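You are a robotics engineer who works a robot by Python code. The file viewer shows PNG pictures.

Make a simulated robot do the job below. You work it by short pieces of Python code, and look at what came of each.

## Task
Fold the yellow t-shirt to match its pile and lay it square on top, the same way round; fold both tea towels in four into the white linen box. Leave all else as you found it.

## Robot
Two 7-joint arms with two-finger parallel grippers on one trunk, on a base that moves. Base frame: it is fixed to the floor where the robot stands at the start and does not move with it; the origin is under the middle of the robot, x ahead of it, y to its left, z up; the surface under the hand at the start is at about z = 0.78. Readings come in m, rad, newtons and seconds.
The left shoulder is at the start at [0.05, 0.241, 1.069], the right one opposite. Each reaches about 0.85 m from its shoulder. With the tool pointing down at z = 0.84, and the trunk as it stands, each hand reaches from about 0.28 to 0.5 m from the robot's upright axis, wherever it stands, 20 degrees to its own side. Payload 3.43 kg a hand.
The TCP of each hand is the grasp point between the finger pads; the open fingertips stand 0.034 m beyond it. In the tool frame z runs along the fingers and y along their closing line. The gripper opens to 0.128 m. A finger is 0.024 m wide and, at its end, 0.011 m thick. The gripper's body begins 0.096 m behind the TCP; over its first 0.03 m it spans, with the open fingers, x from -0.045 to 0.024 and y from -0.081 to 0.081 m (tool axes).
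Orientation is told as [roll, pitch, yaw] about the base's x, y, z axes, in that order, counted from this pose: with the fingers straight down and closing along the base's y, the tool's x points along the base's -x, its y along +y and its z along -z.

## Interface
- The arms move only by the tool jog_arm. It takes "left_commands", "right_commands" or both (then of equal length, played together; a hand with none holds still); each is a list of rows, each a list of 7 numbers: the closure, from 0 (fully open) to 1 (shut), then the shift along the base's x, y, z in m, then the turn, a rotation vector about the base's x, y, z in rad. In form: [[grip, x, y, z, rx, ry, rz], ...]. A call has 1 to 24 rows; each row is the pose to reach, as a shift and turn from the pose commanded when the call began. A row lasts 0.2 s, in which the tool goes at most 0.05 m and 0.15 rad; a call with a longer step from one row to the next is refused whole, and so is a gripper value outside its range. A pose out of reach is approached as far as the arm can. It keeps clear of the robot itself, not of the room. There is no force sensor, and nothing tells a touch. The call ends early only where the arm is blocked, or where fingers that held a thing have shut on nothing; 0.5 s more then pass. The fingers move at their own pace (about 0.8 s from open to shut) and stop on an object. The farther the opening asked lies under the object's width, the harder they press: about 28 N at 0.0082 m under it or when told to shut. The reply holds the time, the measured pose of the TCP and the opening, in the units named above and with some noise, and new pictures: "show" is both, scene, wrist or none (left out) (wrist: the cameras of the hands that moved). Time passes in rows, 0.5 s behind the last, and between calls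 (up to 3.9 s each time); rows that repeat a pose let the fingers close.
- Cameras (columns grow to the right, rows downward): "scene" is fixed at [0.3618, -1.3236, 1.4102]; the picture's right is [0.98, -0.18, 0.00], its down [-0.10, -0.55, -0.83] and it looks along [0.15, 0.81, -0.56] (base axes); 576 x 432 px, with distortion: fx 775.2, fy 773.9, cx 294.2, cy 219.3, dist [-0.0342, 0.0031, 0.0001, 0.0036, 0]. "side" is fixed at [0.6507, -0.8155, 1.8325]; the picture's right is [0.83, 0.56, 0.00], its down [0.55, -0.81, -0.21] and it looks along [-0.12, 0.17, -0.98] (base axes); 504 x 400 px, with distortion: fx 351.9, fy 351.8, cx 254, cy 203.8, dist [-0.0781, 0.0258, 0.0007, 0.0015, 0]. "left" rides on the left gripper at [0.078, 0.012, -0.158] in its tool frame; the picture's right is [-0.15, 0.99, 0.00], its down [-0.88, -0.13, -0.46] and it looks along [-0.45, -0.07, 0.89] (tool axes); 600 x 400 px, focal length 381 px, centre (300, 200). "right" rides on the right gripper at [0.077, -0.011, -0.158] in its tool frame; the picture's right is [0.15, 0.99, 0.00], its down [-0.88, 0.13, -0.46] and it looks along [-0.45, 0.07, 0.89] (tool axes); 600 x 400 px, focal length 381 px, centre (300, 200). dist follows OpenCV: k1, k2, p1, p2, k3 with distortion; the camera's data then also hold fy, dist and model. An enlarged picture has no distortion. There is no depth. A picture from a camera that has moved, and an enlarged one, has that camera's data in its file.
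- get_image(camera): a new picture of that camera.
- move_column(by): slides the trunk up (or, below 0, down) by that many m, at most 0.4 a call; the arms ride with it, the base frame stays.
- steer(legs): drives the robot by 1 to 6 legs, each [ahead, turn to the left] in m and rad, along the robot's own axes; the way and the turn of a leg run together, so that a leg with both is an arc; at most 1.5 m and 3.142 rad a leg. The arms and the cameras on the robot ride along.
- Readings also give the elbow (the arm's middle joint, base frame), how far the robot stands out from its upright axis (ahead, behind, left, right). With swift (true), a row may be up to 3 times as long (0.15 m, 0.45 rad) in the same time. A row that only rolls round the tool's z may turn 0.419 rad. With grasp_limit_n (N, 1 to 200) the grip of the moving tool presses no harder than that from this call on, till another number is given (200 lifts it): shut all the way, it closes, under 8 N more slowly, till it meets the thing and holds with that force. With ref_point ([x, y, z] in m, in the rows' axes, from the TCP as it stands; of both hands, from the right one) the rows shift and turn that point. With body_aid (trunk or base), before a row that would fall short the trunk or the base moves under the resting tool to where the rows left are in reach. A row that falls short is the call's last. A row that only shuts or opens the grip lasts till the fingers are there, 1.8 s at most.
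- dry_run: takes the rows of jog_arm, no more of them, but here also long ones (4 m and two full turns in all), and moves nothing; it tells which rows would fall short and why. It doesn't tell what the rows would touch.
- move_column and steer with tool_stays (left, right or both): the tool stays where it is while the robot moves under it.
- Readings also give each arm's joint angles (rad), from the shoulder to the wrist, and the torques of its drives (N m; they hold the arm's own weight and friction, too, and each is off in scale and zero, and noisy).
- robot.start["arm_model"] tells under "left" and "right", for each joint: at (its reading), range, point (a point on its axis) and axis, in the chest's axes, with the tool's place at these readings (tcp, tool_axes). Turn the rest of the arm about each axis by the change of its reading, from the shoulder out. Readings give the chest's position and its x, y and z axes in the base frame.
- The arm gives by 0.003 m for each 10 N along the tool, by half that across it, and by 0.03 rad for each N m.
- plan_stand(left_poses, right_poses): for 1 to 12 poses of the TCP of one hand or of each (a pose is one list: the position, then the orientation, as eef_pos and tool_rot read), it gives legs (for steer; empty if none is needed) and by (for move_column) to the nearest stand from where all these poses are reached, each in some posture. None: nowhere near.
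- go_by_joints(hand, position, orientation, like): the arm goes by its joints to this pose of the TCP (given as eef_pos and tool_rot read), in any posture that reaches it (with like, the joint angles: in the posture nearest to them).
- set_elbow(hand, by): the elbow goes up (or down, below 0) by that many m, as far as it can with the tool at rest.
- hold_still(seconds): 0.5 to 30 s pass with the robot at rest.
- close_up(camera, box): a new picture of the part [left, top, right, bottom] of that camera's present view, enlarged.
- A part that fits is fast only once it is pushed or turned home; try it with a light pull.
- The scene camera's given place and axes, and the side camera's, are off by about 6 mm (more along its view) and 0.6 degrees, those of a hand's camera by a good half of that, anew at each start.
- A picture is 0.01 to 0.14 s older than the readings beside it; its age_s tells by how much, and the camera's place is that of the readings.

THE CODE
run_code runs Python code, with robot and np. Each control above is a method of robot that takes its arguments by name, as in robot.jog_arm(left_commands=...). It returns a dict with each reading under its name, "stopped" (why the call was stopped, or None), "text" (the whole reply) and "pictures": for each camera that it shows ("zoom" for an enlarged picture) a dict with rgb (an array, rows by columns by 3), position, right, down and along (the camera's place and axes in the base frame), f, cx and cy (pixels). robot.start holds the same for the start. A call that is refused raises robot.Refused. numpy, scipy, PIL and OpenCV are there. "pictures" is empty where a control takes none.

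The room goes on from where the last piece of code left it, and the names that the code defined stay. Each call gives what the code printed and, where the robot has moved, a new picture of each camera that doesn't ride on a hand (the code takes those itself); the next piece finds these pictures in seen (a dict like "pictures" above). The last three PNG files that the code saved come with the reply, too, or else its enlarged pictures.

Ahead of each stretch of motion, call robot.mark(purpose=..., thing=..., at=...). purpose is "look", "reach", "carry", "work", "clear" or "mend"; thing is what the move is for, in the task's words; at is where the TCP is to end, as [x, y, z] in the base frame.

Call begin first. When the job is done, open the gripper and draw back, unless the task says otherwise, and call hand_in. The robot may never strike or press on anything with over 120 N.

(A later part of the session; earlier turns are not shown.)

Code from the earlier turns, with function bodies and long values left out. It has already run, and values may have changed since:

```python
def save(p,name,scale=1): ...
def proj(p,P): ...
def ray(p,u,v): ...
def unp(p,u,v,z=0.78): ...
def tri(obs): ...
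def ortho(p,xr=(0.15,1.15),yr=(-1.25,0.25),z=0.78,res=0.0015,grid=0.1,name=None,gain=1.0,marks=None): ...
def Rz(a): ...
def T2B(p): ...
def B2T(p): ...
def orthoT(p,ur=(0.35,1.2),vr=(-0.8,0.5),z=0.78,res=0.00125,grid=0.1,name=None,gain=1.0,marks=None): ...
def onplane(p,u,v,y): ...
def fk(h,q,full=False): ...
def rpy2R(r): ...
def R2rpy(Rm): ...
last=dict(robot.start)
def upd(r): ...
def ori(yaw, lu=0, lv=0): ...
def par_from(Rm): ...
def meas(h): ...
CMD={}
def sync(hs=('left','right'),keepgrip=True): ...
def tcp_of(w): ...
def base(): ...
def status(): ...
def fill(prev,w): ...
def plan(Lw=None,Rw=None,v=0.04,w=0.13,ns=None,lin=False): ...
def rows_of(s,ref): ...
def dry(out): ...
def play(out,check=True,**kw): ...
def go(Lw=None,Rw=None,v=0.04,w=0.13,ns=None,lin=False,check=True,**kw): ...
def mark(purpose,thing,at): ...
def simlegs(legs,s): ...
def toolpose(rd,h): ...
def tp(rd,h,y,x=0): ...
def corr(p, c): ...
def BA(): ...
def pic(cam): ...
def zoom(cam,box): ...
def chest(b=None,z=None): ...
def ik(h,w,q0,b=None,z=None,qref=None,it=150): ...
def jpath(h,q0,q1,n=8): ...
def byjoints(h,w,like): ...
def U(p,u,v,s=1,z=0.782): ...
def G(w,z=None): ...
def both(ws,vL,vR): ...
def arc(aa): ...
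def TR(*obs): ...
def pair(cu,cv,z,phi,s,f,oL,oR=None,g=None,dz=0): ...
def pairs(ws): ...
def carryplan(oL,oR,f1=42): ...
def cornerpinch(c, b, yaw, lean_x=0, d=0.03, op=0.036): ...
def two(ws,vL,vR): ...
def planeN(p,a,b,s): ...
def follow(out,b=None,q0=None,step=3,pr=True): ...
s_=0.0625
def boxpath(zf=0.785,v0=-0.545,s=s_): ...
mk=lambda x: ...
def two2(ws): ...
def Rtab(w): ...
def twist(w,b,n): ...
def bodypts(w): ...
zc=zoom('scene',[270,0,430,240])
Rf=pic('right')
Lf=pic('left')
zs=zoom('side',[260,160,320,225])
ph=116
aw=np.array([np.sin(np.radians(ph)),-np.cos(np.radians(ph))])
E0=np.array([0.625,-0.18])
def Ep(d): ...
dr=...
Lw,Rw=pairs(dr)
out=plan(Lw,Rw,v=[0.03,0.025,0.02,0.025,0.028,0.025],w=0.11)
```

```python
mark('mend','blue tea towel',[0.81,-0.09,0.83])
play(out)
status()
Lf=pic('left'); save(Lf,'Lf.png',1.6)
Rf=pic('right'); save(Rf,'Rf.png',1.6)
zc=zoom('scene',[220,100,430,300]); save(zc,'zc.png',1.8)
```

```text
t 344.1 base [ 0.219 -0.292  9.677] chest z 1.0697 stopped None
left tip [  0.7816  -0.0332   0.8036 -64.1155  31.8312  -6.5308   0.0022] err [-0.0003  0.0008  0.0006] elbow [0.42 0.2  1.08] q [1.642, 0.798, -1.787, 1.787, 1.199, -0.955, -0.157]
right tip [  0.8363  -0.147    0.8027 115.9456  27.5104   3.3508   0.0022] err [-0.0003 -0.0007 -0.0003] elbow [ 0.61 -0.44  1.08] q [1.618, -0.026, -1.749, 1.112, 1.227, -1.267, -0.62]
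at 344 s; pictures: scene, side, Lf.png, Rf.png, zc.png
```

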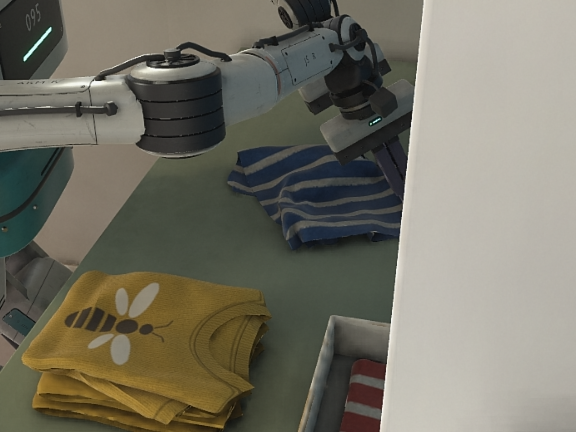

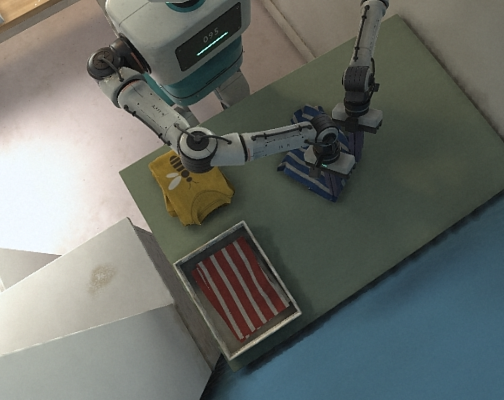

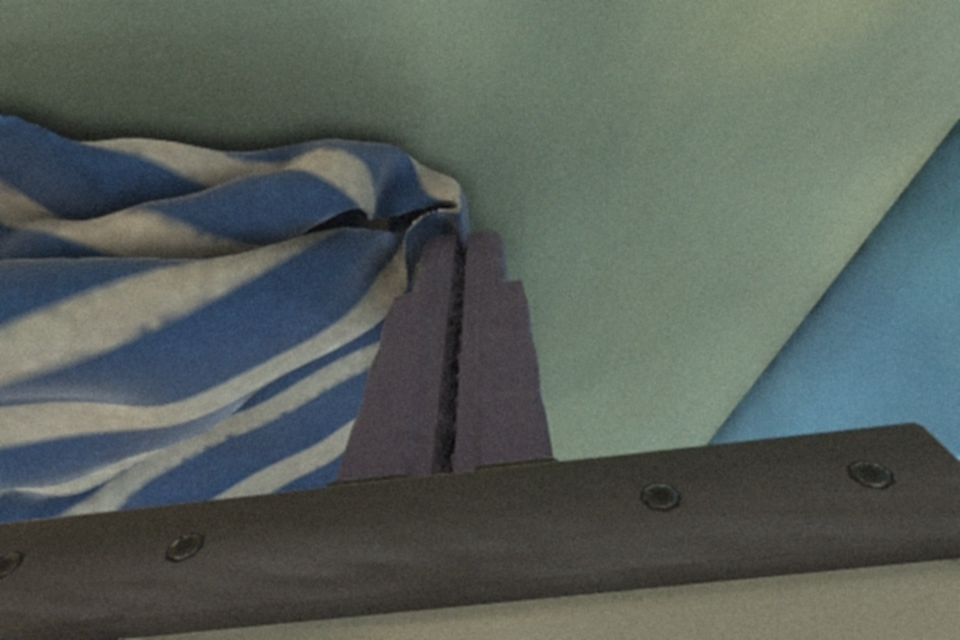

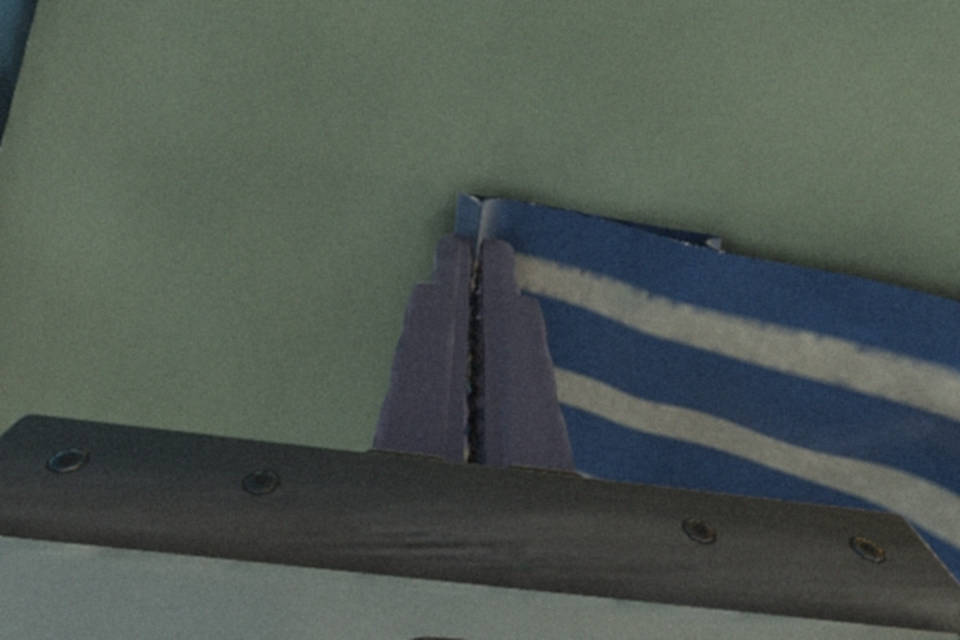

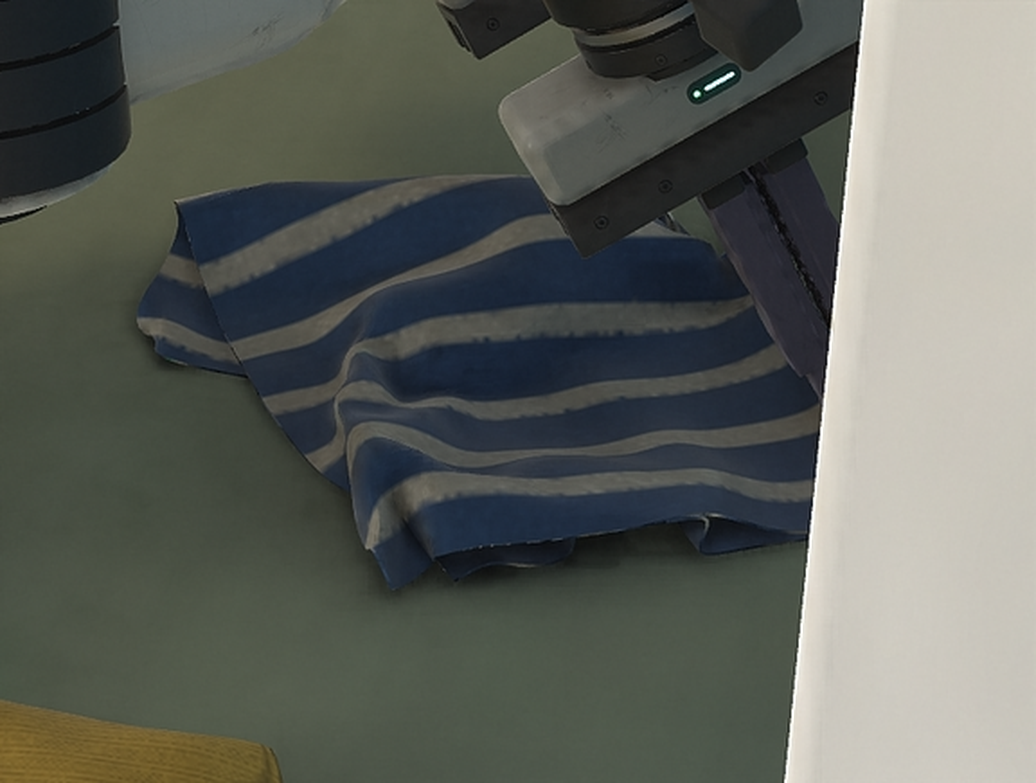

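```python
zc=zoom('scene',[260,185,360,260]); save(zc,'zc.png',1.8)
zs=zoom('side',[265,140,345,205]); save(zs,'zs.png',1.8)
```

```text
at 344 s; pictures: zc.png, zs.png
```

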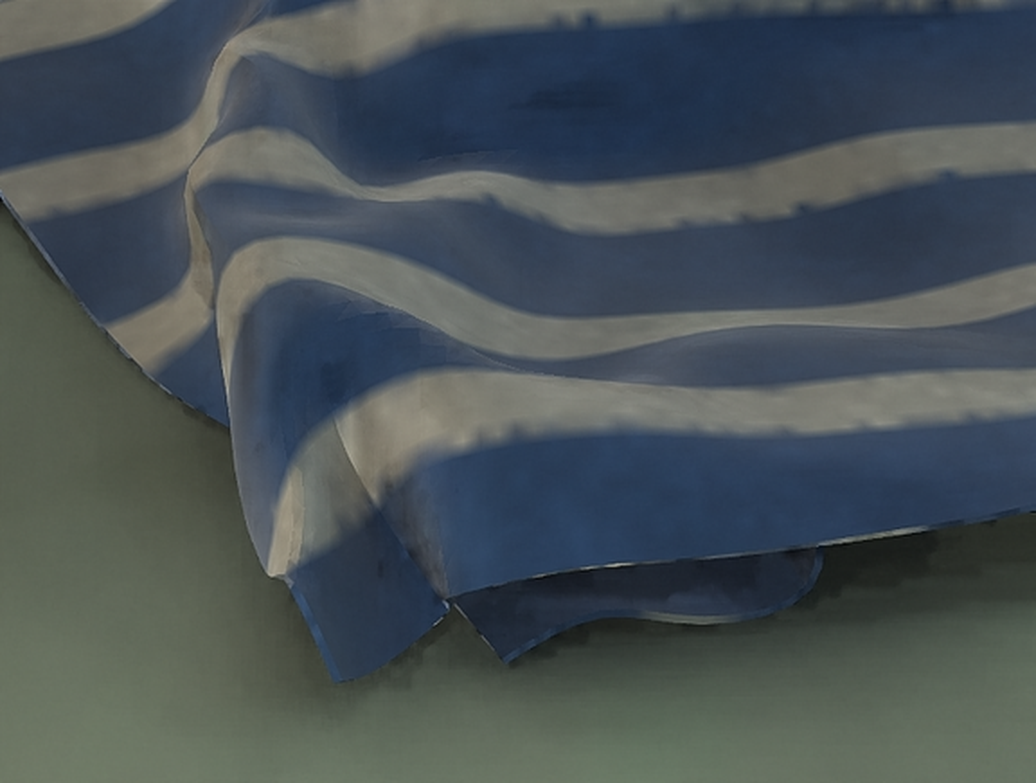

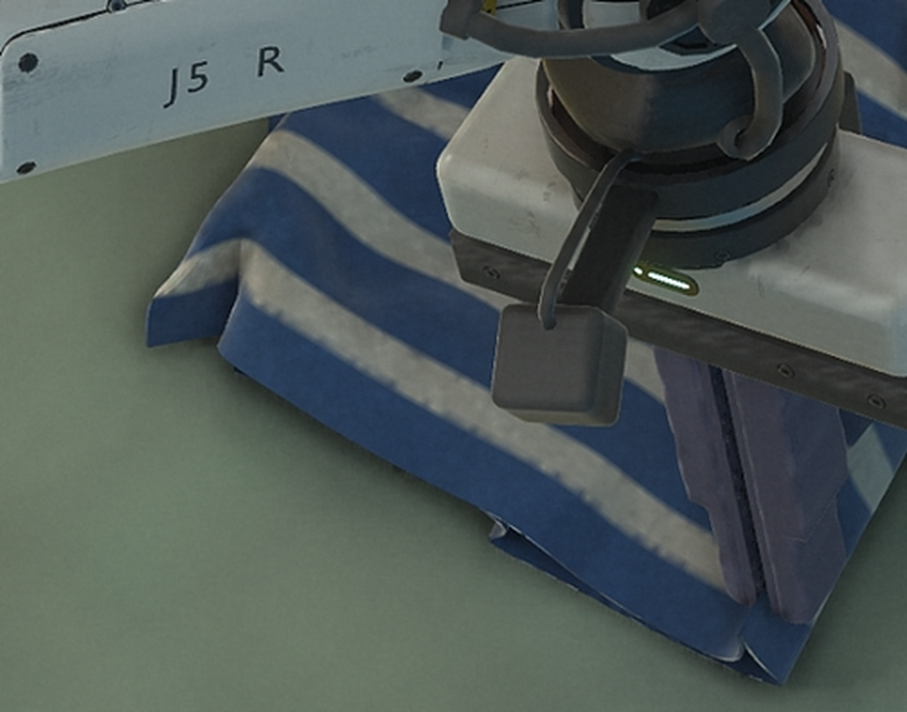

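```python
C=TR((zc,338,682,1.8),(zs,147,347,1.8)); print('C',C)
print('short edge knee',TR((zc,280,577,1.8),(zs,149,300,1.8)))
print('pleat top',TR((zc,448,600,1.8),(zs,219,347,1.8)))
print('D',TR((zc,508,663,1.8),(zs,238,372,1.8)),U(zc,508,663,1.8,0.781))
print('ridge',TR((zc,335,420,1.8),(zs,243,240,1.8)))
print('ridge2',TR((zc,290,258,1.8),(zs,280,150,1.8)))
print('long edge inner',U(zc,448,610,1.8,0.785),U(zs,218,338,1.8,0.785))
print('short edge far',U(zc,228,428,1.8,0.782),U(zc,100,325,1.8,0.782))
```

```text
C (array([ 0.6823, -0.2576,  0.7866]), np.float64(0.4))
short edge knee (array([ 0.6734, -0.2521,  0.7978]), np.float64(0.8))
pleat top (array([ 0.6934, -0.241 ,  0.7895]), np.float64(1.9))
D (array([ 0.7004, -0.2378,  0.7784]), np.float64(0.4)) [ 0.701  -0.2412  0.781 ]
ridge (array([ 0.6734, -0.2209,  0.801 ]), np.float64(0.7))
ridge2 (array([ 0.661 , -0.2005,  0.8118]), np.float64(5.8))
long edge inner [ 0.6921 -0.237   0.785 ] [ 0.6905 -0.2387  0.785 ]
short edge far [ 0.6536 -0.1995  0.782 ] [ 0.6308 -0.1796  0.782 ]
at 344 s; pictures: none, as the robot has not moved
```

```python
Lw,Rw=pairs([(*Ep(0.245),0.80,ph,s_,31,20,-9,0,0)])
out=plan(Lw,Rw,v=0.012)
r=follow(out,step=9)
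play(out)
status()
zc=zoom('scene',[260,175,380,260]); save(zc,'zc.png',1.8)
zs=zoom('side',[265,130,355,205]); save(zs,'zs.png',1.8)
```

```text
left [  0.78  -0.03   0.8  -64.    32.14  -6.58] [ 1.64  0.8  -1.79  1.79  1.19 -0.95 -0.15] 0.0 el [0.42 0.2  1.08] cam [0.64 0.08 0.94]
left [  0.82  -0.02   0.8  -64.    36.63  -4.39] [ 1.61  0.77 -1.8   1.7   1.1  -0.89 -0.15] 0.0 el [0.43 0.19 1.08] cam [0.67 0.09 0.93]
right [  0.84  -0.15   0.8  116.    27.31   3.31] [ 1.62 -0.03 -1.75  1.1   1.23 -1.27 -0.63] 0.0 el [ 0.61 -0.44  1.08] cam [ 0.79 -0.25  0.99]
right [  0.87  -0.13   0.8  116.    31.81   5.5 ] [ 1.59 -0.09 -1.76  0.96  1.17 -1.16 -0.67] 0.0 el [ 0.61 -0.42  1.07] cam [ 0.81 -0.24  0.98]
t 346.0 base [ 0.219 -0.292  9.677] chest z 1.0696 stopped None
left tip [  0.8174  -0.0158   0.8001 -63.9684  36.6068  -4.4107   0.0022] err [-0.0004  0.0006  0.0001] elbow [0.43 0.19 1.07] q [1.604, 0.77, -1.785, 1.7, 1.096, -0.894, -0.152]
right tip [  0.8728  -0.1288   0.8004 116.0544  31.8994   5.4061   0.0022] err [ 0.0002 -0.0001  0.0004] elbow [ 0.61 -0.42  1.07] q [1.581, -0.091, -1.754, 0.956, 1.162, -1.171, -0.668]
at 346 s; pictures: scene, side, zc.png, zs.png
```

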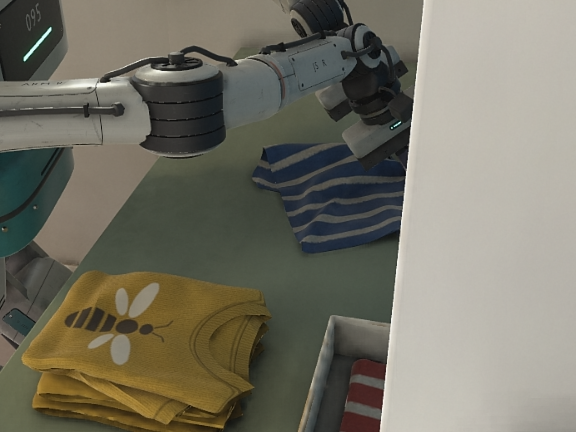

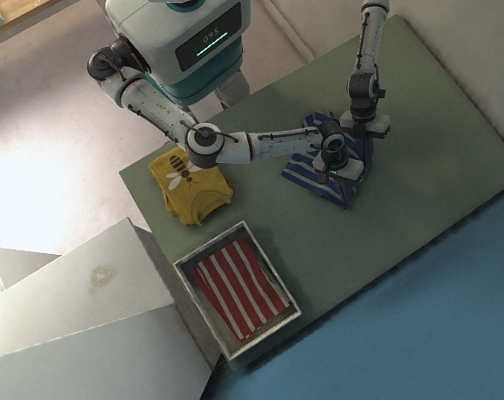

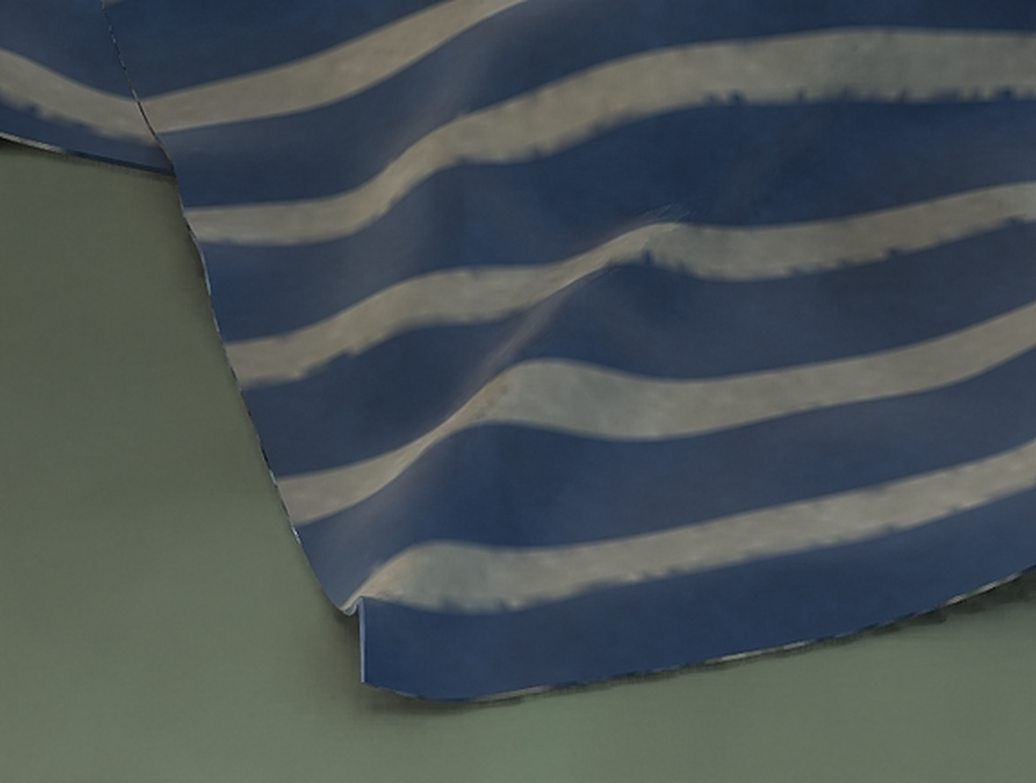

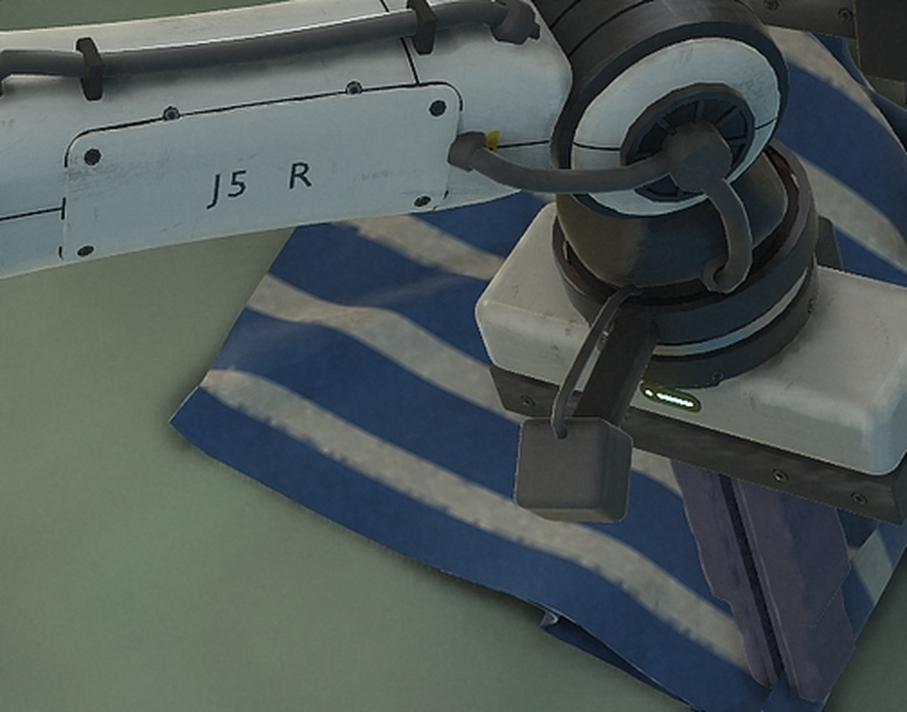

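```python
Ct=TR((zc,362,682,1.8),(zs,169,422,1.8)); print('C',Ct)
e1=U(zs,400,555,1.8,0.785); e1b=U(zs,203,451,1.8,0.782); e2=U(zs,270,272,1.8,0.783); print(e1,e1b,e2)
d1=(e1-e1b)[:2]/np.linalg.norm((e1-e1b)[:2]); d2=(e2-Ct[0])[:2]/np.linalg.norm((e2-Ct[0])[:2])
bis=(d1+d2)/np.linalg.norm(d1+d2); yw=np.degrees(np.arctan2(-bis[0],bis[1])); print(d1,d2,bis,yw)
C=Ct[0][:2]-0.002*bis
dn,sh=cornerpinch(C,bis,yw)
l0=list(CMD['left']); r0=list(CMD['right'])
Lw=[[l0[0],l0[1],0.802,-64,36,-4,0.018],[l0[0]-0.018,l0[1]-0.002,0.835,-64,35,-4,0.022],[0.76,-0.05,0.885,-52,24,-4,0.036],[0.715,-0.14,0.885,-34,10,-3,0.036],[C[0]+0.008,C[1]+0.03,0.84,yw,2,0,0.036],dn[0]]
Rw=[[r0[0],r0[1],0.802,116,32,5,0.018],[r0[0]-0.016,r0[1]-0.004,0.835,116,31,5,0.022],[0.82,-0.24,0.90,100,24,4,0.036],[0.785,-0.39,0.925,70,14,4,0.036],[0.77,-0.48,0.93,50,10,4,0.036],[0.765,-0.50,0.93,42,9,4,0.036]]
out=plan(Lw,Rw,v=[0.004,0.02,0.04,0.04,0.035,0.025],ns=[3,2,None,None,None,None])
r=follow(out,step=3); print(dry(out))
```

```text
C (array([ 0.6942, -0.254 ,  0.7851]), np.float64(0.6))
[ 0.7719 -0.2149  0.785 ] [ 0.7079 -0.2493  0.782 ] [ 0.6682 -0.1971  0.783 ]
[0.8808 0.4734] [-0.4156  0.9095] [0.3188 0.9478] -18.59215930630112
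left [  0.82  -0.02   0.8  -64.    36.63  -4.39] [ 1.6   0.77 -1.78  1.7   1.1  -0.89 -0.15] 0.0 el [0.43 0.19 1.07] cam [0.67 0.09 0.93]
left [  0.82  -0.02   0.8  -64.    36.    -4.  ] [ 1.61  0.76 -1.78  1.69  1.11 -0.91 -0.16] 0.0 el [0.43 0.19 1.08] cam [0.67 0.09 0.93]
left [  0.79  -0.02   0.85 -62.74  33.36  -4.  ] [ 1.72  0.8  -1.74  1.79  1.24 -1.05 -0.17] 0.0 el [0.42 0.2  1.1 ] cam [0.64 0.08 0.99]
left [  0.76  -0.05   0.88 -52.    24.    -4.  ] [ 1.8   0.72 -1.68  1.74  1.47 -1.26 -0.03] 0.0 el [0.44 0.18 1.12] cam [0.62 0.04 1.04]
left [  0.73  -0.1    0.88 -41.86  15.56  -3.61] [ 1.82  0.58 -1.66  1.69  1.6  -1.38  0.21] 0.0 el [0.46 0.15 1.13] cam [ 0.61 -0.02  1.05]
left [  0.71  -0.17   0.88 -28.1    6.95  -2.28] [ 1.82  0.34 -1.66  1.54  1.72 -1.47  0.53] 0.0 el [0.5  0.09 1.14] cam [ 0.6  -0.11  1.06]
left [  0.7   -0.24   0.82 -18.59   1.06   0.96] [ 1.73  0.08 -1.72  1.34  1.73 -1.48  0.74] 0.0 el [0.53 0.01 1.12] cam [ 0.6  -0.21  1.02]
left [  0.7   -0.24   0.8  -18.59   0.64   1.9 ] [ 1.7   0.05 -1.75  1.31  1.71 -1.46  0.75] 0.0 el [ 0.53 -0.    1.11] cam [ 0.6  -0.22  1.  ]
right [  0.87  -0.13   0.8  116.    31.81   5.5 ] [ 1.58 -0.09 -1.75  0.96  1.16 -1.17 -0.67] 0.0 el [ 0.61 -0.42  1.07] cam [ 0.81 -0.24  0.98]
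right [  0.87  -0.13   0.8  116.    32.     5.  ] [ 1.58 -0.1  -1.76  0.95  1.16 -1.18 -0.67] 0.0 el [ 0.61 -0.42  1.07] cam [ 0.81 -0.24  0.99]
right [  0.85  -0.15   0.85 114.39  29.84   4.84] [ 1.68 -0.   -1.69  1.13  1.23 -1.3  -0.62] 0.0 el [ 0.61 -0.45  1.1 ] cam [ 0.79 -0.25  1.04]
right [  0.82  -0.24   0.9  100.    24.     4.  ] [ 1.77  0.3  -1.6   1.44  1.36 -1.45 -0.41] 0.0 el [ 0.62 -0.54  1.13] cam [ 0.76 -0.35  1.08]
right [ 0.8  -0.33  0.92 82.84 17.76  4.  ] [ 1.79  0.55 -1.54  1.61  1.49 -1.54 -0.22] 0.0 el [ 0.6  -0.62  1.13] cam [ 0.73 -0.44  1.1 ]
right [ 0.78 -0.42  0.93 63.09 12.42  4.  ] [ 1.8   0.8  -1.5   1.7   1.6  -1.62 -0.03] 0.0 el [ 0.57 -0.69  1.12] cam [ 0.69 -0.53  1.11]
right [ 0.77 -0.49  0.93 45.5   9.37  4.  ] [ 1.81  0.98 -1.49  1.71  1.66 -1.67  0.13] 0.0 el [ 0.54 -0.73  1.12] cam [ 0.67 -0.58  1.11]
right [ 0.77 -0.5   0.93 42.    9.    4.  ] [ 1.81  0.99 -1.49  1.72  1.66 -1.68  0.18] 0.0 el [ 0.53 -0.74  1.12] cam [ 0.66 -0.58  1.11]
every row is in reach
at 346 s; pictures: scene, side
```

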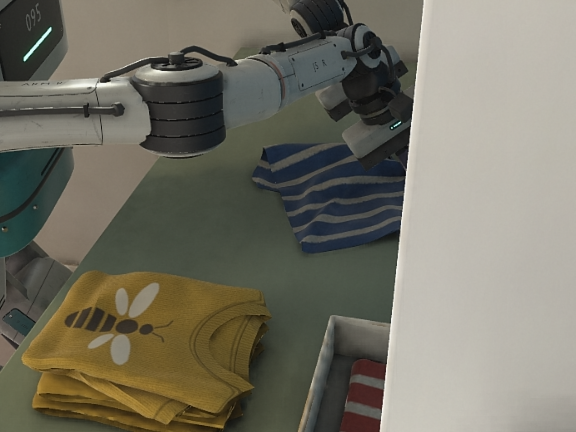

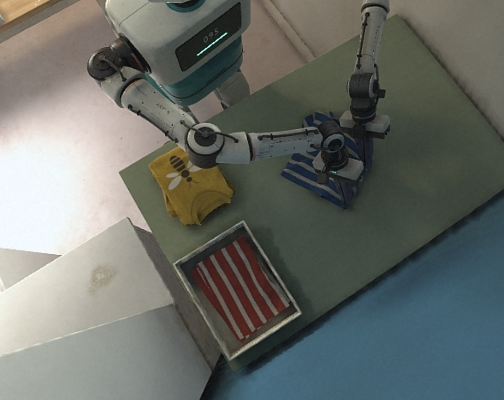

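```python
Rw=[[r0[0],r0[1],0.802,116,32,5,0.018],[r0[0]-0.016,r0[1]-0.004,0.835,116,31,5,0.022],[0.82,-0.24,0.895,100,24,4,0.036],[0.79,-0.38,0.915,70,14,4,0.036],[0.778,-0.455,0.915,48,10,4,0.036],[0.775,-0.468,0.915,38,9,4,0.036]]
out=plan(Lw,Rw,v=[0.004,0.02,0.04,0.04,0.035,0.025],ns=[3,2,None,None,None,None])
mark('mend','blue tea towel, top corner',[0.70,-0.228,0.813])
play(out)
status()
Lf=pic('left'); save(Lf,'Lf.png',1.8)
zc=zoom('scene',[260,175,380,270]); save(zc,'zc.png',1.8)
```

```text
t 350.5 base [ 0.219 -0.292  9.677] chest z 1.069 stopped None
left tip [  0.6969  -0.2434   0.7995 -18.3957   0.7778   1.9754   0.0342] err [-0.0004  0.0011 -0.0005] elbow [0.53 0.   1.11] q [1.709, 0.049, -1.759, 1.321, 1.721, -1.454, 0.757]
right tip [ 0.7747 -0.4678  0.9154 38.1203  8.8472  3.7658  0.0342] err [-0.0003  0.0002  0.0004] elbow [ 0.55 -0.72  1.12] q [1.819, 0.902, -1.552, 1.681, 1.66, -1.621, 0.293]
at 350 s; pictures: scene, side, Lf.png, zc.png
```

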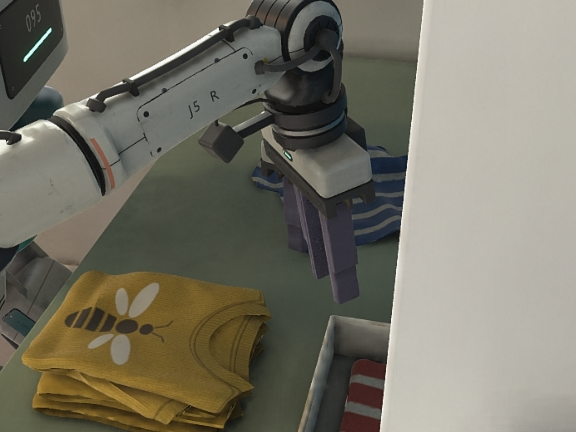

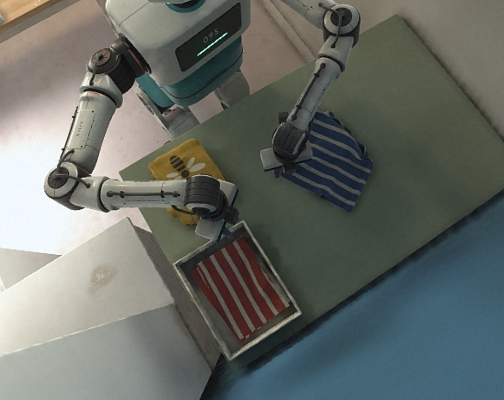

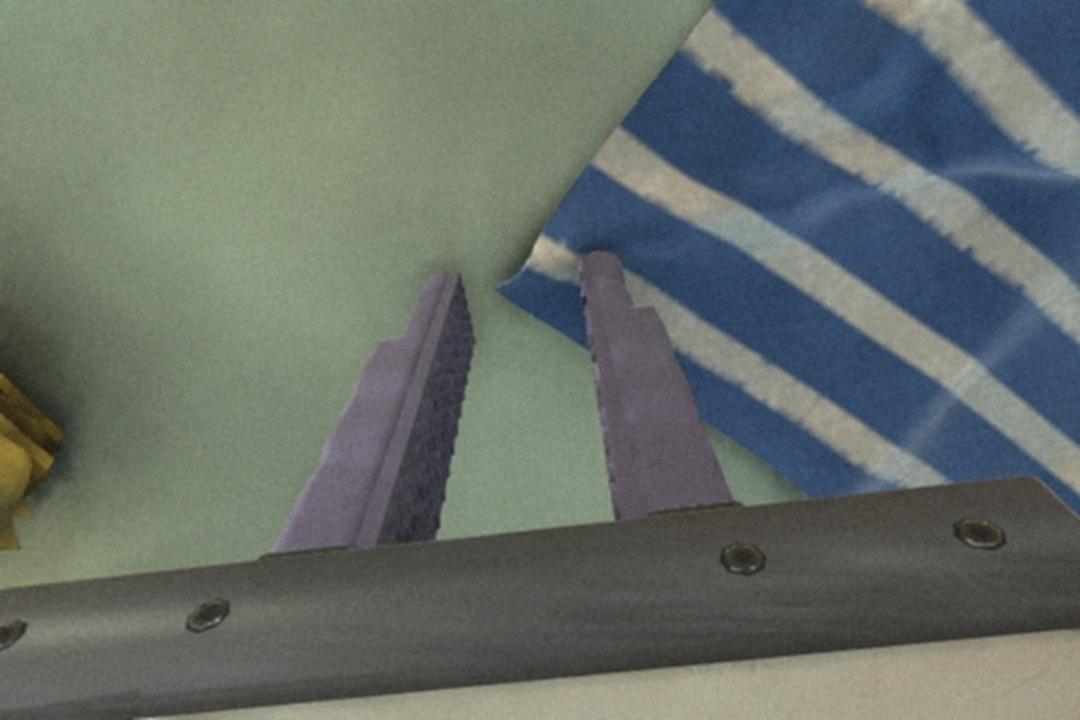

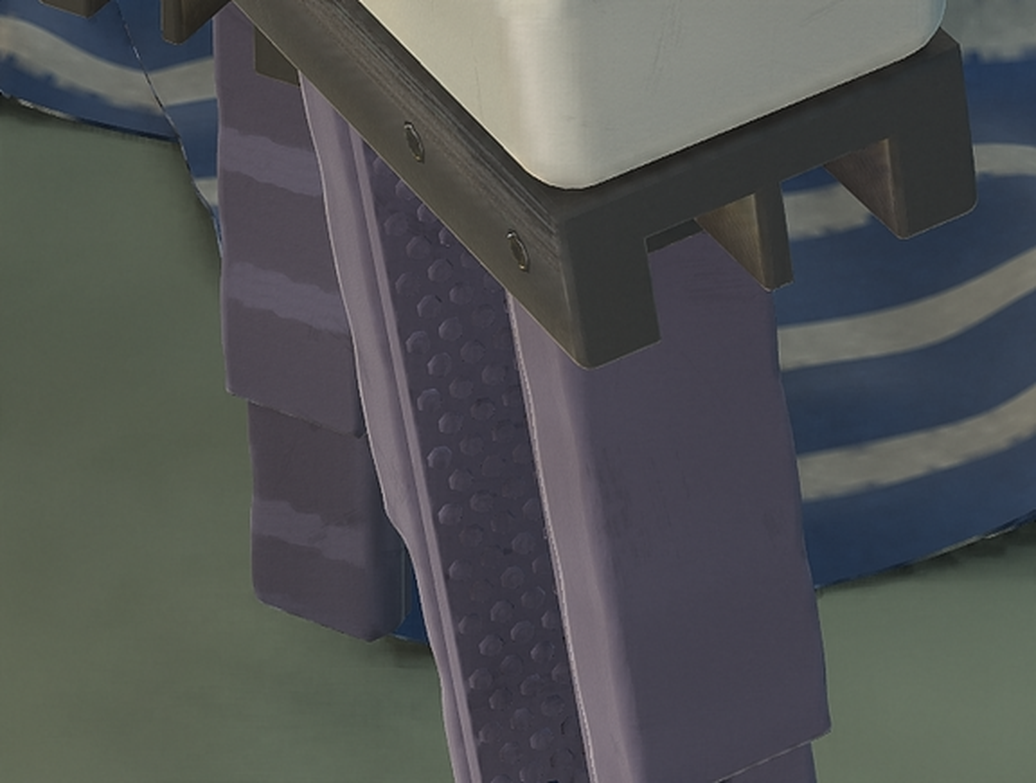

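```python
go(dn[1:]+sh,None,ns=[2,2,6,1,1],lin=True)
status()
Lw=[[0.705,-0.215,0.85,-22,4,0,0],[0.72,-0.14,0.915,-42,9,-7],[0.745,-0.03,0.935,-65,14,-16]]
Rw=[[0.775,-0.468,0.915,38,9,4,0.036],[0.772,-0.445,0.91,25,9,4],[0.76,-0.38,0.895,8,8,4]]
out=plan(Lw,Rw,v=0.03)
play(out)
status()
zs=zoom('side',[260,100,380,220]); save(zs,'zs.png',1.8)
zc=zoom('scene',[240,120,420,290]); save(zc,'zc.png',1.8)
Lf=pic('left'); save(Lf,'Lf.png',1.6)
```

```text
t 358.1 base [ 0.219 -0.292  9.677] chest z 1.069 stopped None
left tip [  0.7024  -0.2288   0.7815 -18.7919   1.1757   2.5655   0.0018] err [-0.0004 -0.0004  0.0025] elbow [0.53 0.01 1.1 ] q [1.676, 0.073, -1.778, 1.326, 1.682, -1.435, 0.735]
right tip [ 0.7746 -0.4678  0.9153 38.058   9.0311  3.8983  0.0342] err [-0.0004  0.0002  0.0003] elbow [ 0.55 -0.72  1.12] q [1.819, 0.904, -1.552, 1.682, 1.66, -1.62, 0.293]
t 360.8 base [ 0.219 -0.292  9.677] chest z 1.0678 stopped None
left tip [  0.7441  -0.0295   0.9352 -64.9044  14.0241 -16.2497   0.0018] err [-0.0009  0.0005  0.0002] elbow [0.42 0.19 1.12] q [1.772, 0.766, -1.494, 1.497, 1.803, -1.436, -0.548]
right tip [ 0.7594 -0.3803  0.8954  7.8169  8.1541  3.8172  0.0342] err [-0.0006 -0.0003  0.0004] elbow [ 0.58 -0.66  1.12] q [1.805, 0.698, -1.592, 1.677, 1.66, -1.562, 1.018]
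at 361 s; pictures: scene, side, zs.png, zc.png, Lf.png
```

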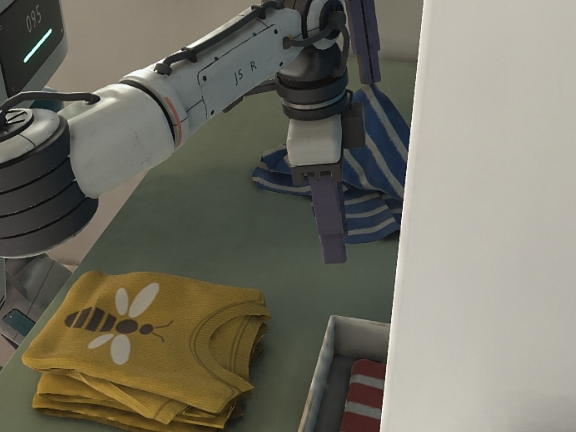

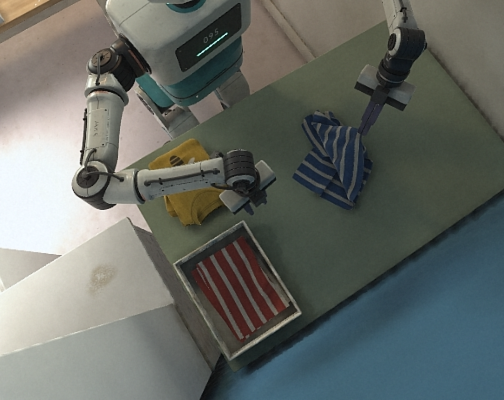

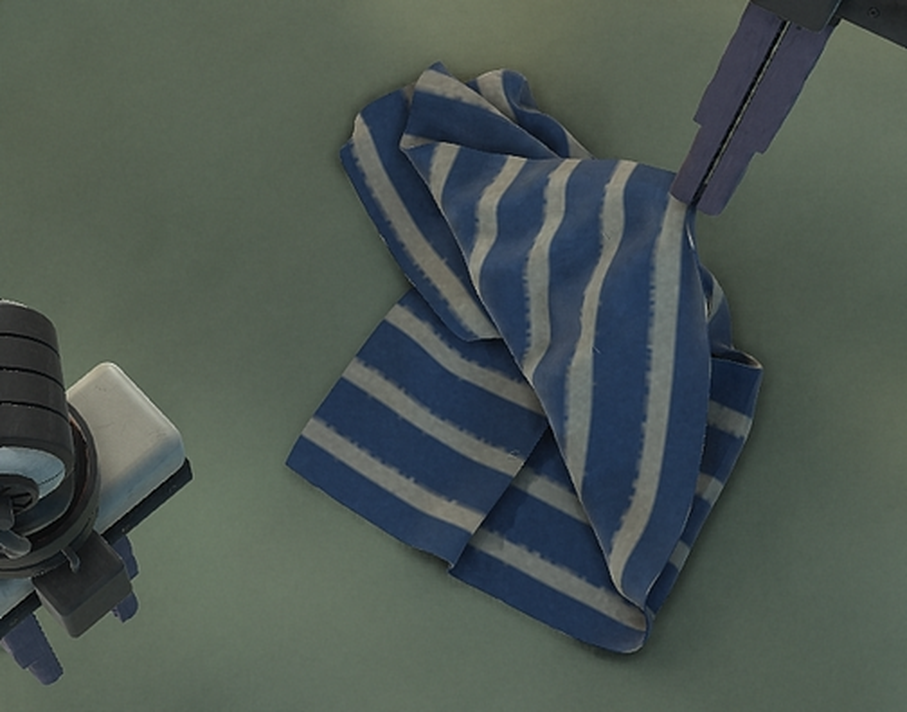

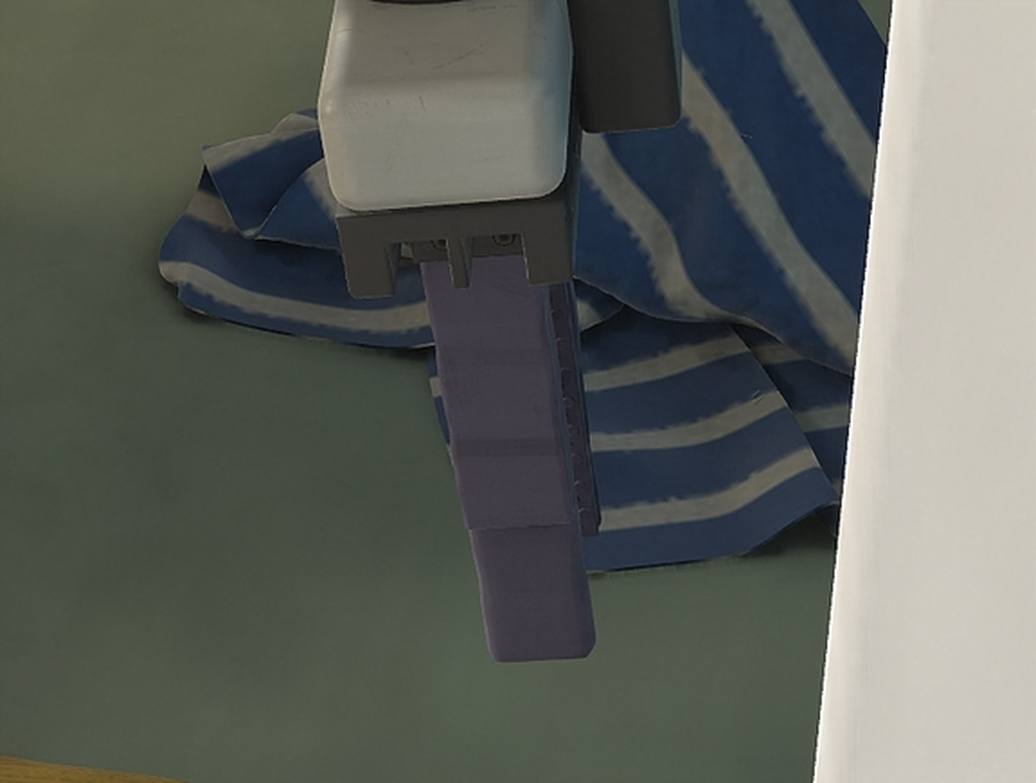

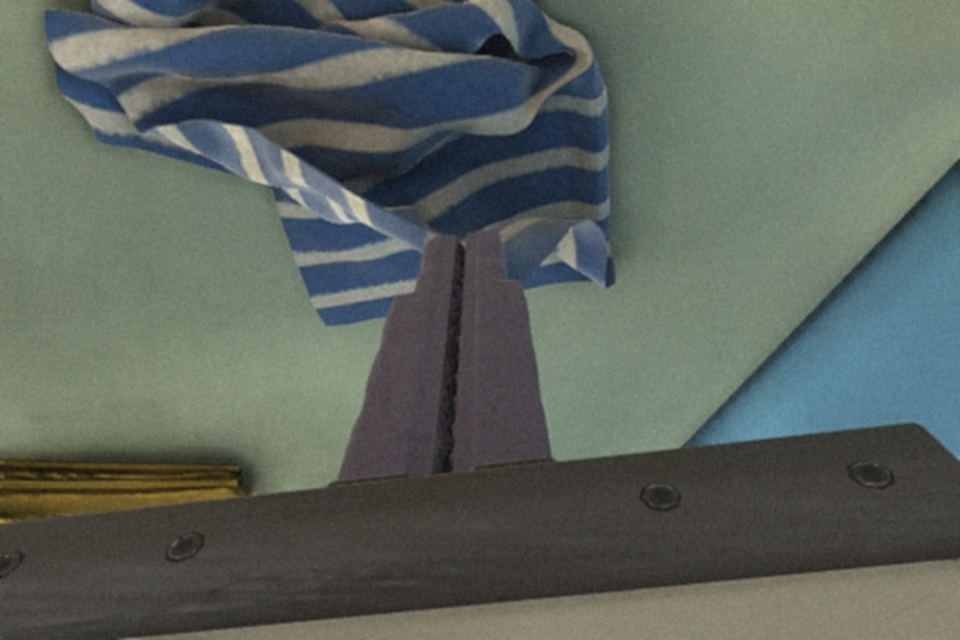

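```python
Dt=TR((zs,286,464,1.8),(Lf,326,325,1.6)); print(Dt)
D=U(zs,286,464,1.8,0.781); e1=U(zs,400,535,1.8,0.782); e2=U(zs,385,320,1.8,0.781); print(D,e1,e2)
d1=(e1-D)[:2]/np.linalg.norm((e1-D)[:2]); d2=(e2-D)[:2]/np.linalg.norm((e2-D)[:2])
bis=(d1+d2)/np.linalg.norm(d1+d2); yw=np.degrees(np.arctan2(-bis[0],bis[1])); print(d1,d2,bis,yw)
dn,sh=cornerpinch(D[:2],bis,yw)
out=plan(None,[[0.74,-0.27,0.85,yw+4,3,3,0.036]]+dn,v=[0.035,0.03,0.01,0.004])
r=follow(out); print(dry(out))
```

```text
(array([ 0.7229, -0.2275,  0.7804]), np.float64(0.3))
[ 0.7228 -0.2277  0.781 ] [ 0.7869 -0.1985  0.782 ] [ 0.684  -0.1387  0.781 ]
[0.91   0.4146] [-0.3996  0.9167] [0.358  0.9337] -20.97694178522033
right [ 0.76 -0.38  0.9   8.    8.    4.  ] [ 1.8   0.7  -1.59  1.67  1.66 -1.56  1.01] 0.0 el [ 0.58 -0.66  1.13] cam [ 0.63 -0.41  1.08]
right [  0.75  -0.31   0.87 -10.24   4.82   3.5 ] [ 1.77  0.49 -1.61  1.55  1.68 -1.54  1.41] 0.0 el [ 0.61 -0.6   1.12] cam [ 0.63 -0.31  1.06]
right [  0.73  -0.25   0.83 -18.91   2.03   2.59] [ 1.7   0.29 -1.65  1.41  1.68 -1.5   1.61] 0.0 el [ 0.62 -0.54  1.11] cam [ 0.63 -0.22  1.03]
right [  0.73  -0.22   0.79 -20.98   0.72   1.87] [ 1.63  0.18 -1.68  1.31  1.65 -1.45  1.66] 0.0 el [ 0.62 -0.51  1.08] cam [ 0.63 -0.19  0.99]
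right [  0.73  -0.22   0.78 -20.98   0.72   1.87] [ 1.61  0.18 -1.69  1.31  1.64 -1.43  1.66] 0.0 el [ 0.62 -0.51  1.08] cam [ 0.63 -0.19  0.98]
every row is in reach
at 361 s; pictures: scene, side
```

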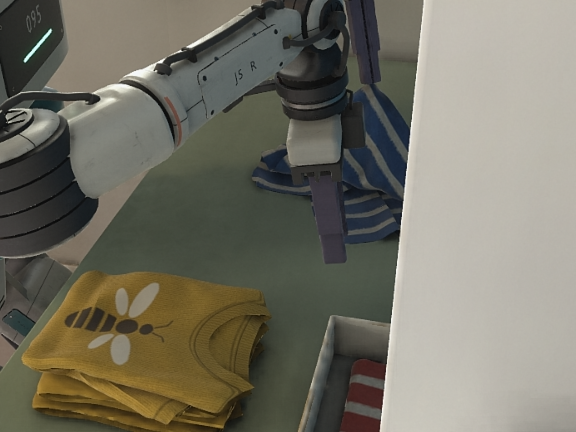

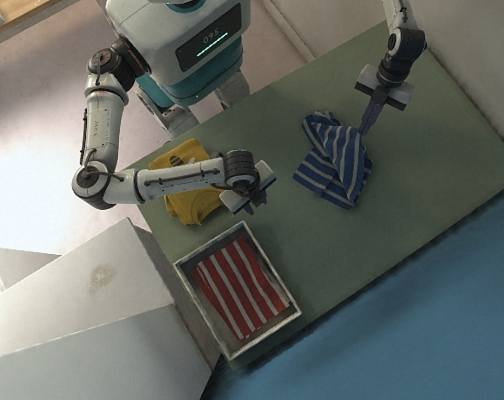

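```python
mark('mend','blue tea towel, under corner',[0.733,-0.2,0.813])
play(out)
go(None,sh,ns=[6,1,1],lin=True)
status()
zr=zoom('right',[200,80,420,230]); save(zr,'zr.png',1.3)
if last['right_grip_width']>0.001:
    Lw=[[0.752,-0.005,0.97,-70,17,-18,0],[0.762,0.06,1.06,-81,25,-23],[0.765,0.113,1.155,-90,32,-28]]
    Rw=[[0.738,-0.225,0.87,0,7,7,0],[0.755,-0.295,1.02,48,19,18],[0.765,-0.338,1.155,90,32,28]]
    out=plan(Lw,Rw,v=0.035,w=0.135)
    r=follow(out,step=6)
    mark('mend','blue tea towel',[0.765,-0.338,1.18])
    play(out)
    status()
    zs=zoom('side',[250,50,460,220]); save(zs,'zs.png',1.8)
    zc=zoom('scene',[280,0,440,300]); save(zc,'zc.png',1.8)
```

```text
t 366.6 base [ 0.219 -0.292  9.677] chest z 1.0676 stopped None
left tip [  0.744   -0.0293   0.935  -64.7817  14.0663 -15.964    0.0018] err [-0.001   0.0007  0.    ] elbow [0.43 0.19 1.12] q [1.773, 0.764, -1.496, 1.497, 1.801, -1.436, -0.545]
right tip [  0.7333  -0.2005   0.7818 -20.9144   1.2242   2.7217   0.0022] err [0.0001 0.0001 0.0028] elbow [ 0.62 -0.49  1.08] q [1.609, 0.138, -1.684, 1.248, 1.635, -1.429, 1.641]
left [  0.75  -0.03   0.94 -65.    14.   -16.  ] [ 1.77  0.76 -1.5   1.49  1.8  -1.44 -0.55] 0.0 el [0.43 0.19 1.12] cam [0.66 0.11 1.09]
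left [  0.76   0.02   1.01 -74.79  20.34 -20.07] [ 1.83  0.84 -1.41  1.38  1.86 -1.49 -0.88] 0.0 el [0.4  0.2  1.13] cam [0.67 0.18 1.14]
left [  0.76   0.08   1.09 -84.04  27.32 -24.59] [ 1.92  0.87 -1.32  1.16  1.91 -1.57 -1.21] 0.0 el [0.39 0.21 1.15] cam [0.68 0.25 1.2 ]
left [  0.76   0.11   1.16 -90.    32.   -28.  ] [ 2.01  0.81 -1.27  0.91  1.93 -1.66 -1.45] 0.0 el [0.39 0.19 1.17] cam [0.68 0.29 1.26]
right [  0.73  -0.2    0.78 -20.98   1.07   2.8 ] [ 1.6   0.14 -1.69  1.24  1.63 -1.42  1.64] 0.0 el [ 0.62 -0.49  1.08] cam [ 0.64 -0.17  0.98]
right [ 0.75 -0.26  0.94 20.59 12.13 11.58] [ 1.84  0.45 -1.52  1.61  1.66 -1.48  0.99] 0.0 el [ 0.61 -0.59  1.14] cam [ 0.61 -0.33  1.1 ]
right [ 0.76 -0.31  1.06 61.91 23.02 21.27] [ 1.97  0.69 -1.35  1.72  1.69 -1.51  0.19] 0.0 el [ 0.57 -0.67  1.17] cam [ 0.65 -0.46  1.19]
right [ 0.76 -0.34  1.15 90.   32.   28.  ] [ 2.05  0.78 -1.24  1.71  1.69 -1.51 -0.36] 0.0 el [ 0.55 -0.69  1.18] cam [ 0.68 -0.52  1.26]
t 370.3 base [ 0.219 -0.292  9.677] chest z 1.0686 stopped None
left tip [  0.7643   0.1135   1.1545 -89.8403  31.95   -28.0063   0.0018] err [-0.0007  0.0005 -0.0005] elbow [0.39 0.2  1.17] q [2.002, 0.819, -1.26, 0.922, 1.925, -1.663, -1.442]
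right tip [ 0.7652 -0.3382  1.1551 90.1043 31.7614 27.9015  0.0022] err [ 0.0002 -0.0002  0.0001] elbow [ 0.55 -0.69  1.18] q [2.046, 0.78, -1.227, 1.709, 1.688, -1.513, -0.365]
at 371 s; pictures: scene, side, zr.png, zs.png, zc.png
```

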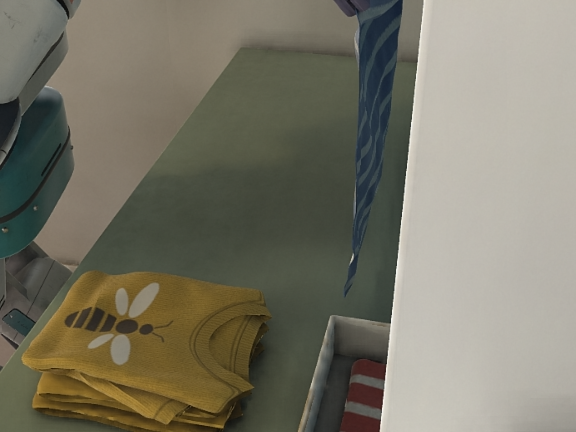

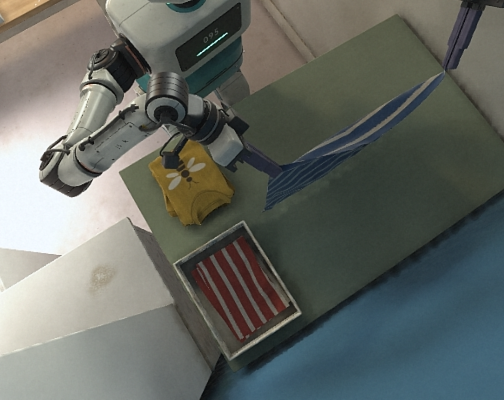

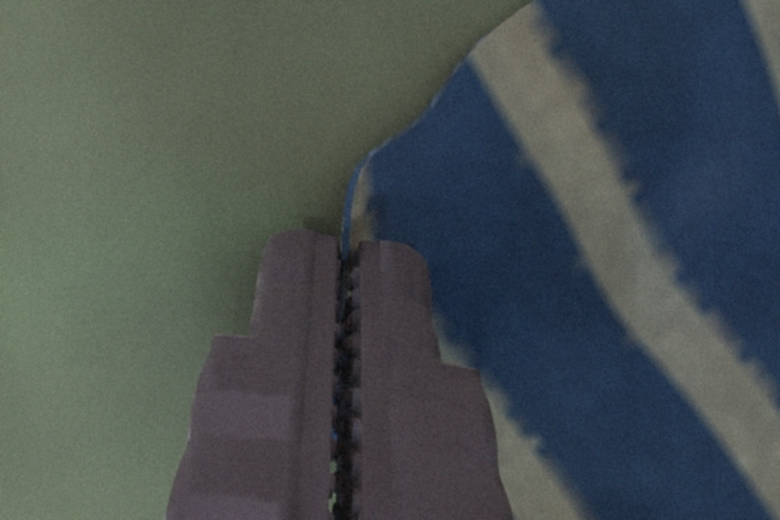

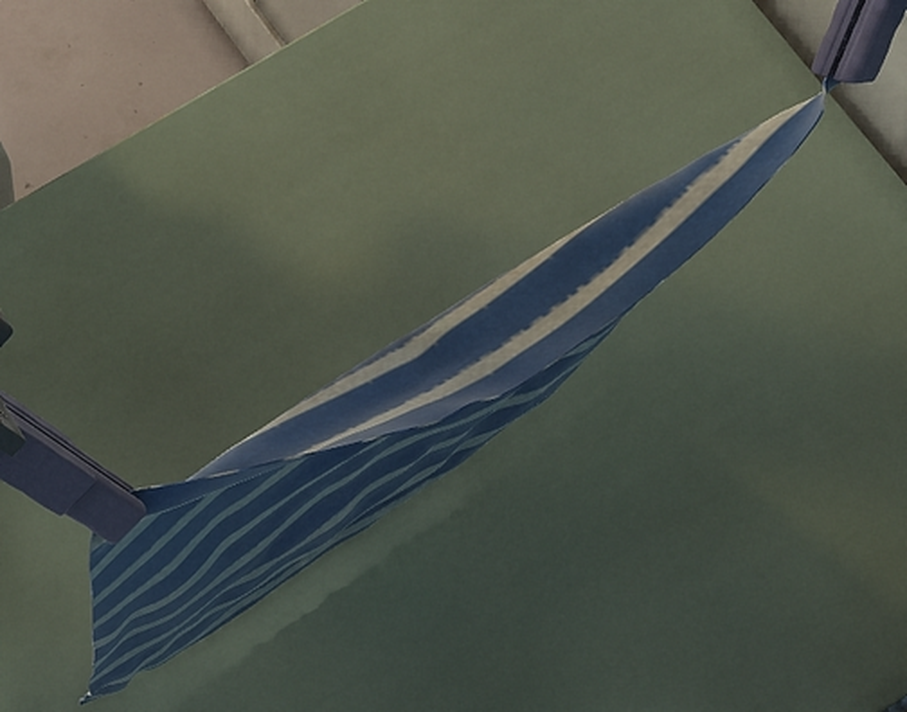

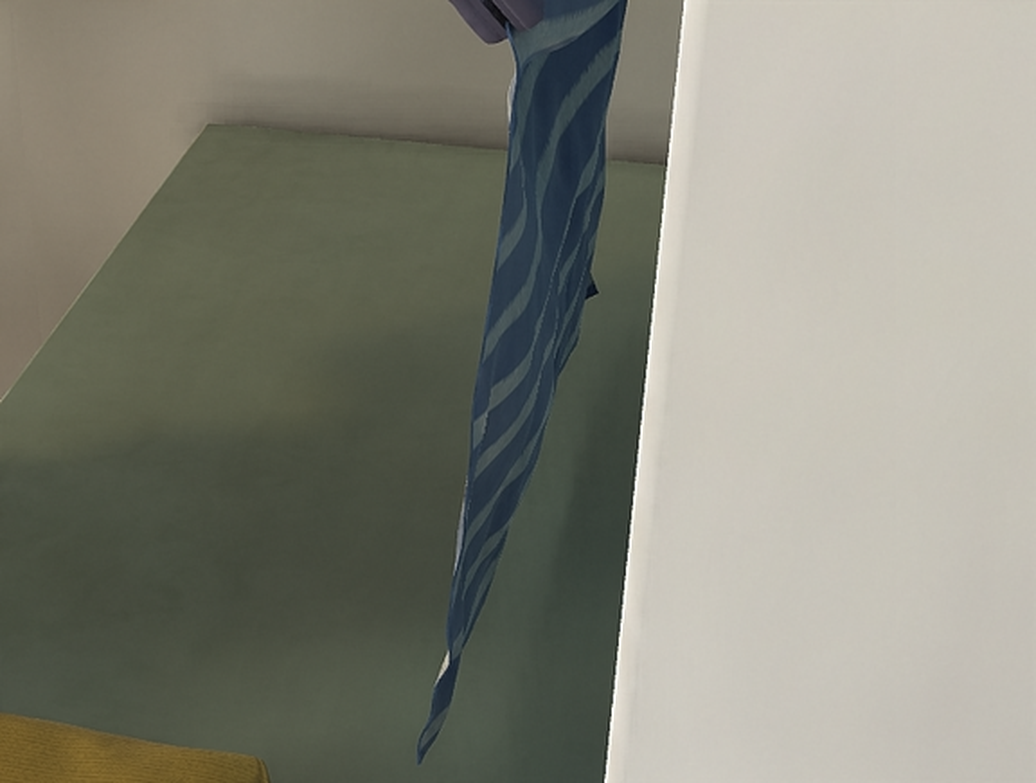

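```python
ws=[(0.745,1.136,31,28),(0.712,1.114,28,27),(0.672,1.08,24,25),(0.61,1.012,17,21),(0.548,0.942,9,15),(0.515,0.905,4,11)]
Lw=[[u,0.118,z,-90,lu,-max(li,20),0] for u,z,lu,li in ws]
Rw=[[u,-0.343,z,90,lu,li,0] for u,z,lu,li in ws]
out=plan(Lw,Rw,v=0.028)
mark('work','blue tea towel',[0.515,0.118,0.935])
play(out)
status()
zs=zoom('side',[220,40,420,210]); o=orthoT(zs,ur=(0.42,0.88),vr=(-0.45,0.22),z=0.782,res=0.0006,grid=0.05,name='o.png')
zc=zoom('scene',[120,50,400,320]); save(zc,'zc.png',1.8)
```

```text
t 375.2 base [ 0.219 -0.292  9.677] chest z 1.0677 stopped None
left tip [  0.5147   0.1187   0.9043 -90.0096   4.3321 -20.3038   0.0018] err [-0.0003  0.0007 -0.0007] elbow [0.21 0.26 1.07] q [1.663, 1.525, -1.372, 1.922, 2.004, -1.674, -1.271]
right tip [ 0.5146 -0.343   0.9051 90.1758  4.0972 11.0231  0.0022] err [-0.0004  0.      0.0001] elbow [ 0.57 -0.68  1.14] q [1.859, 0.771, -1.393, 2.447, 1.868, -1.487, 0.309]
at 375 s; pictures: scene, side, o.png, zc.png
```

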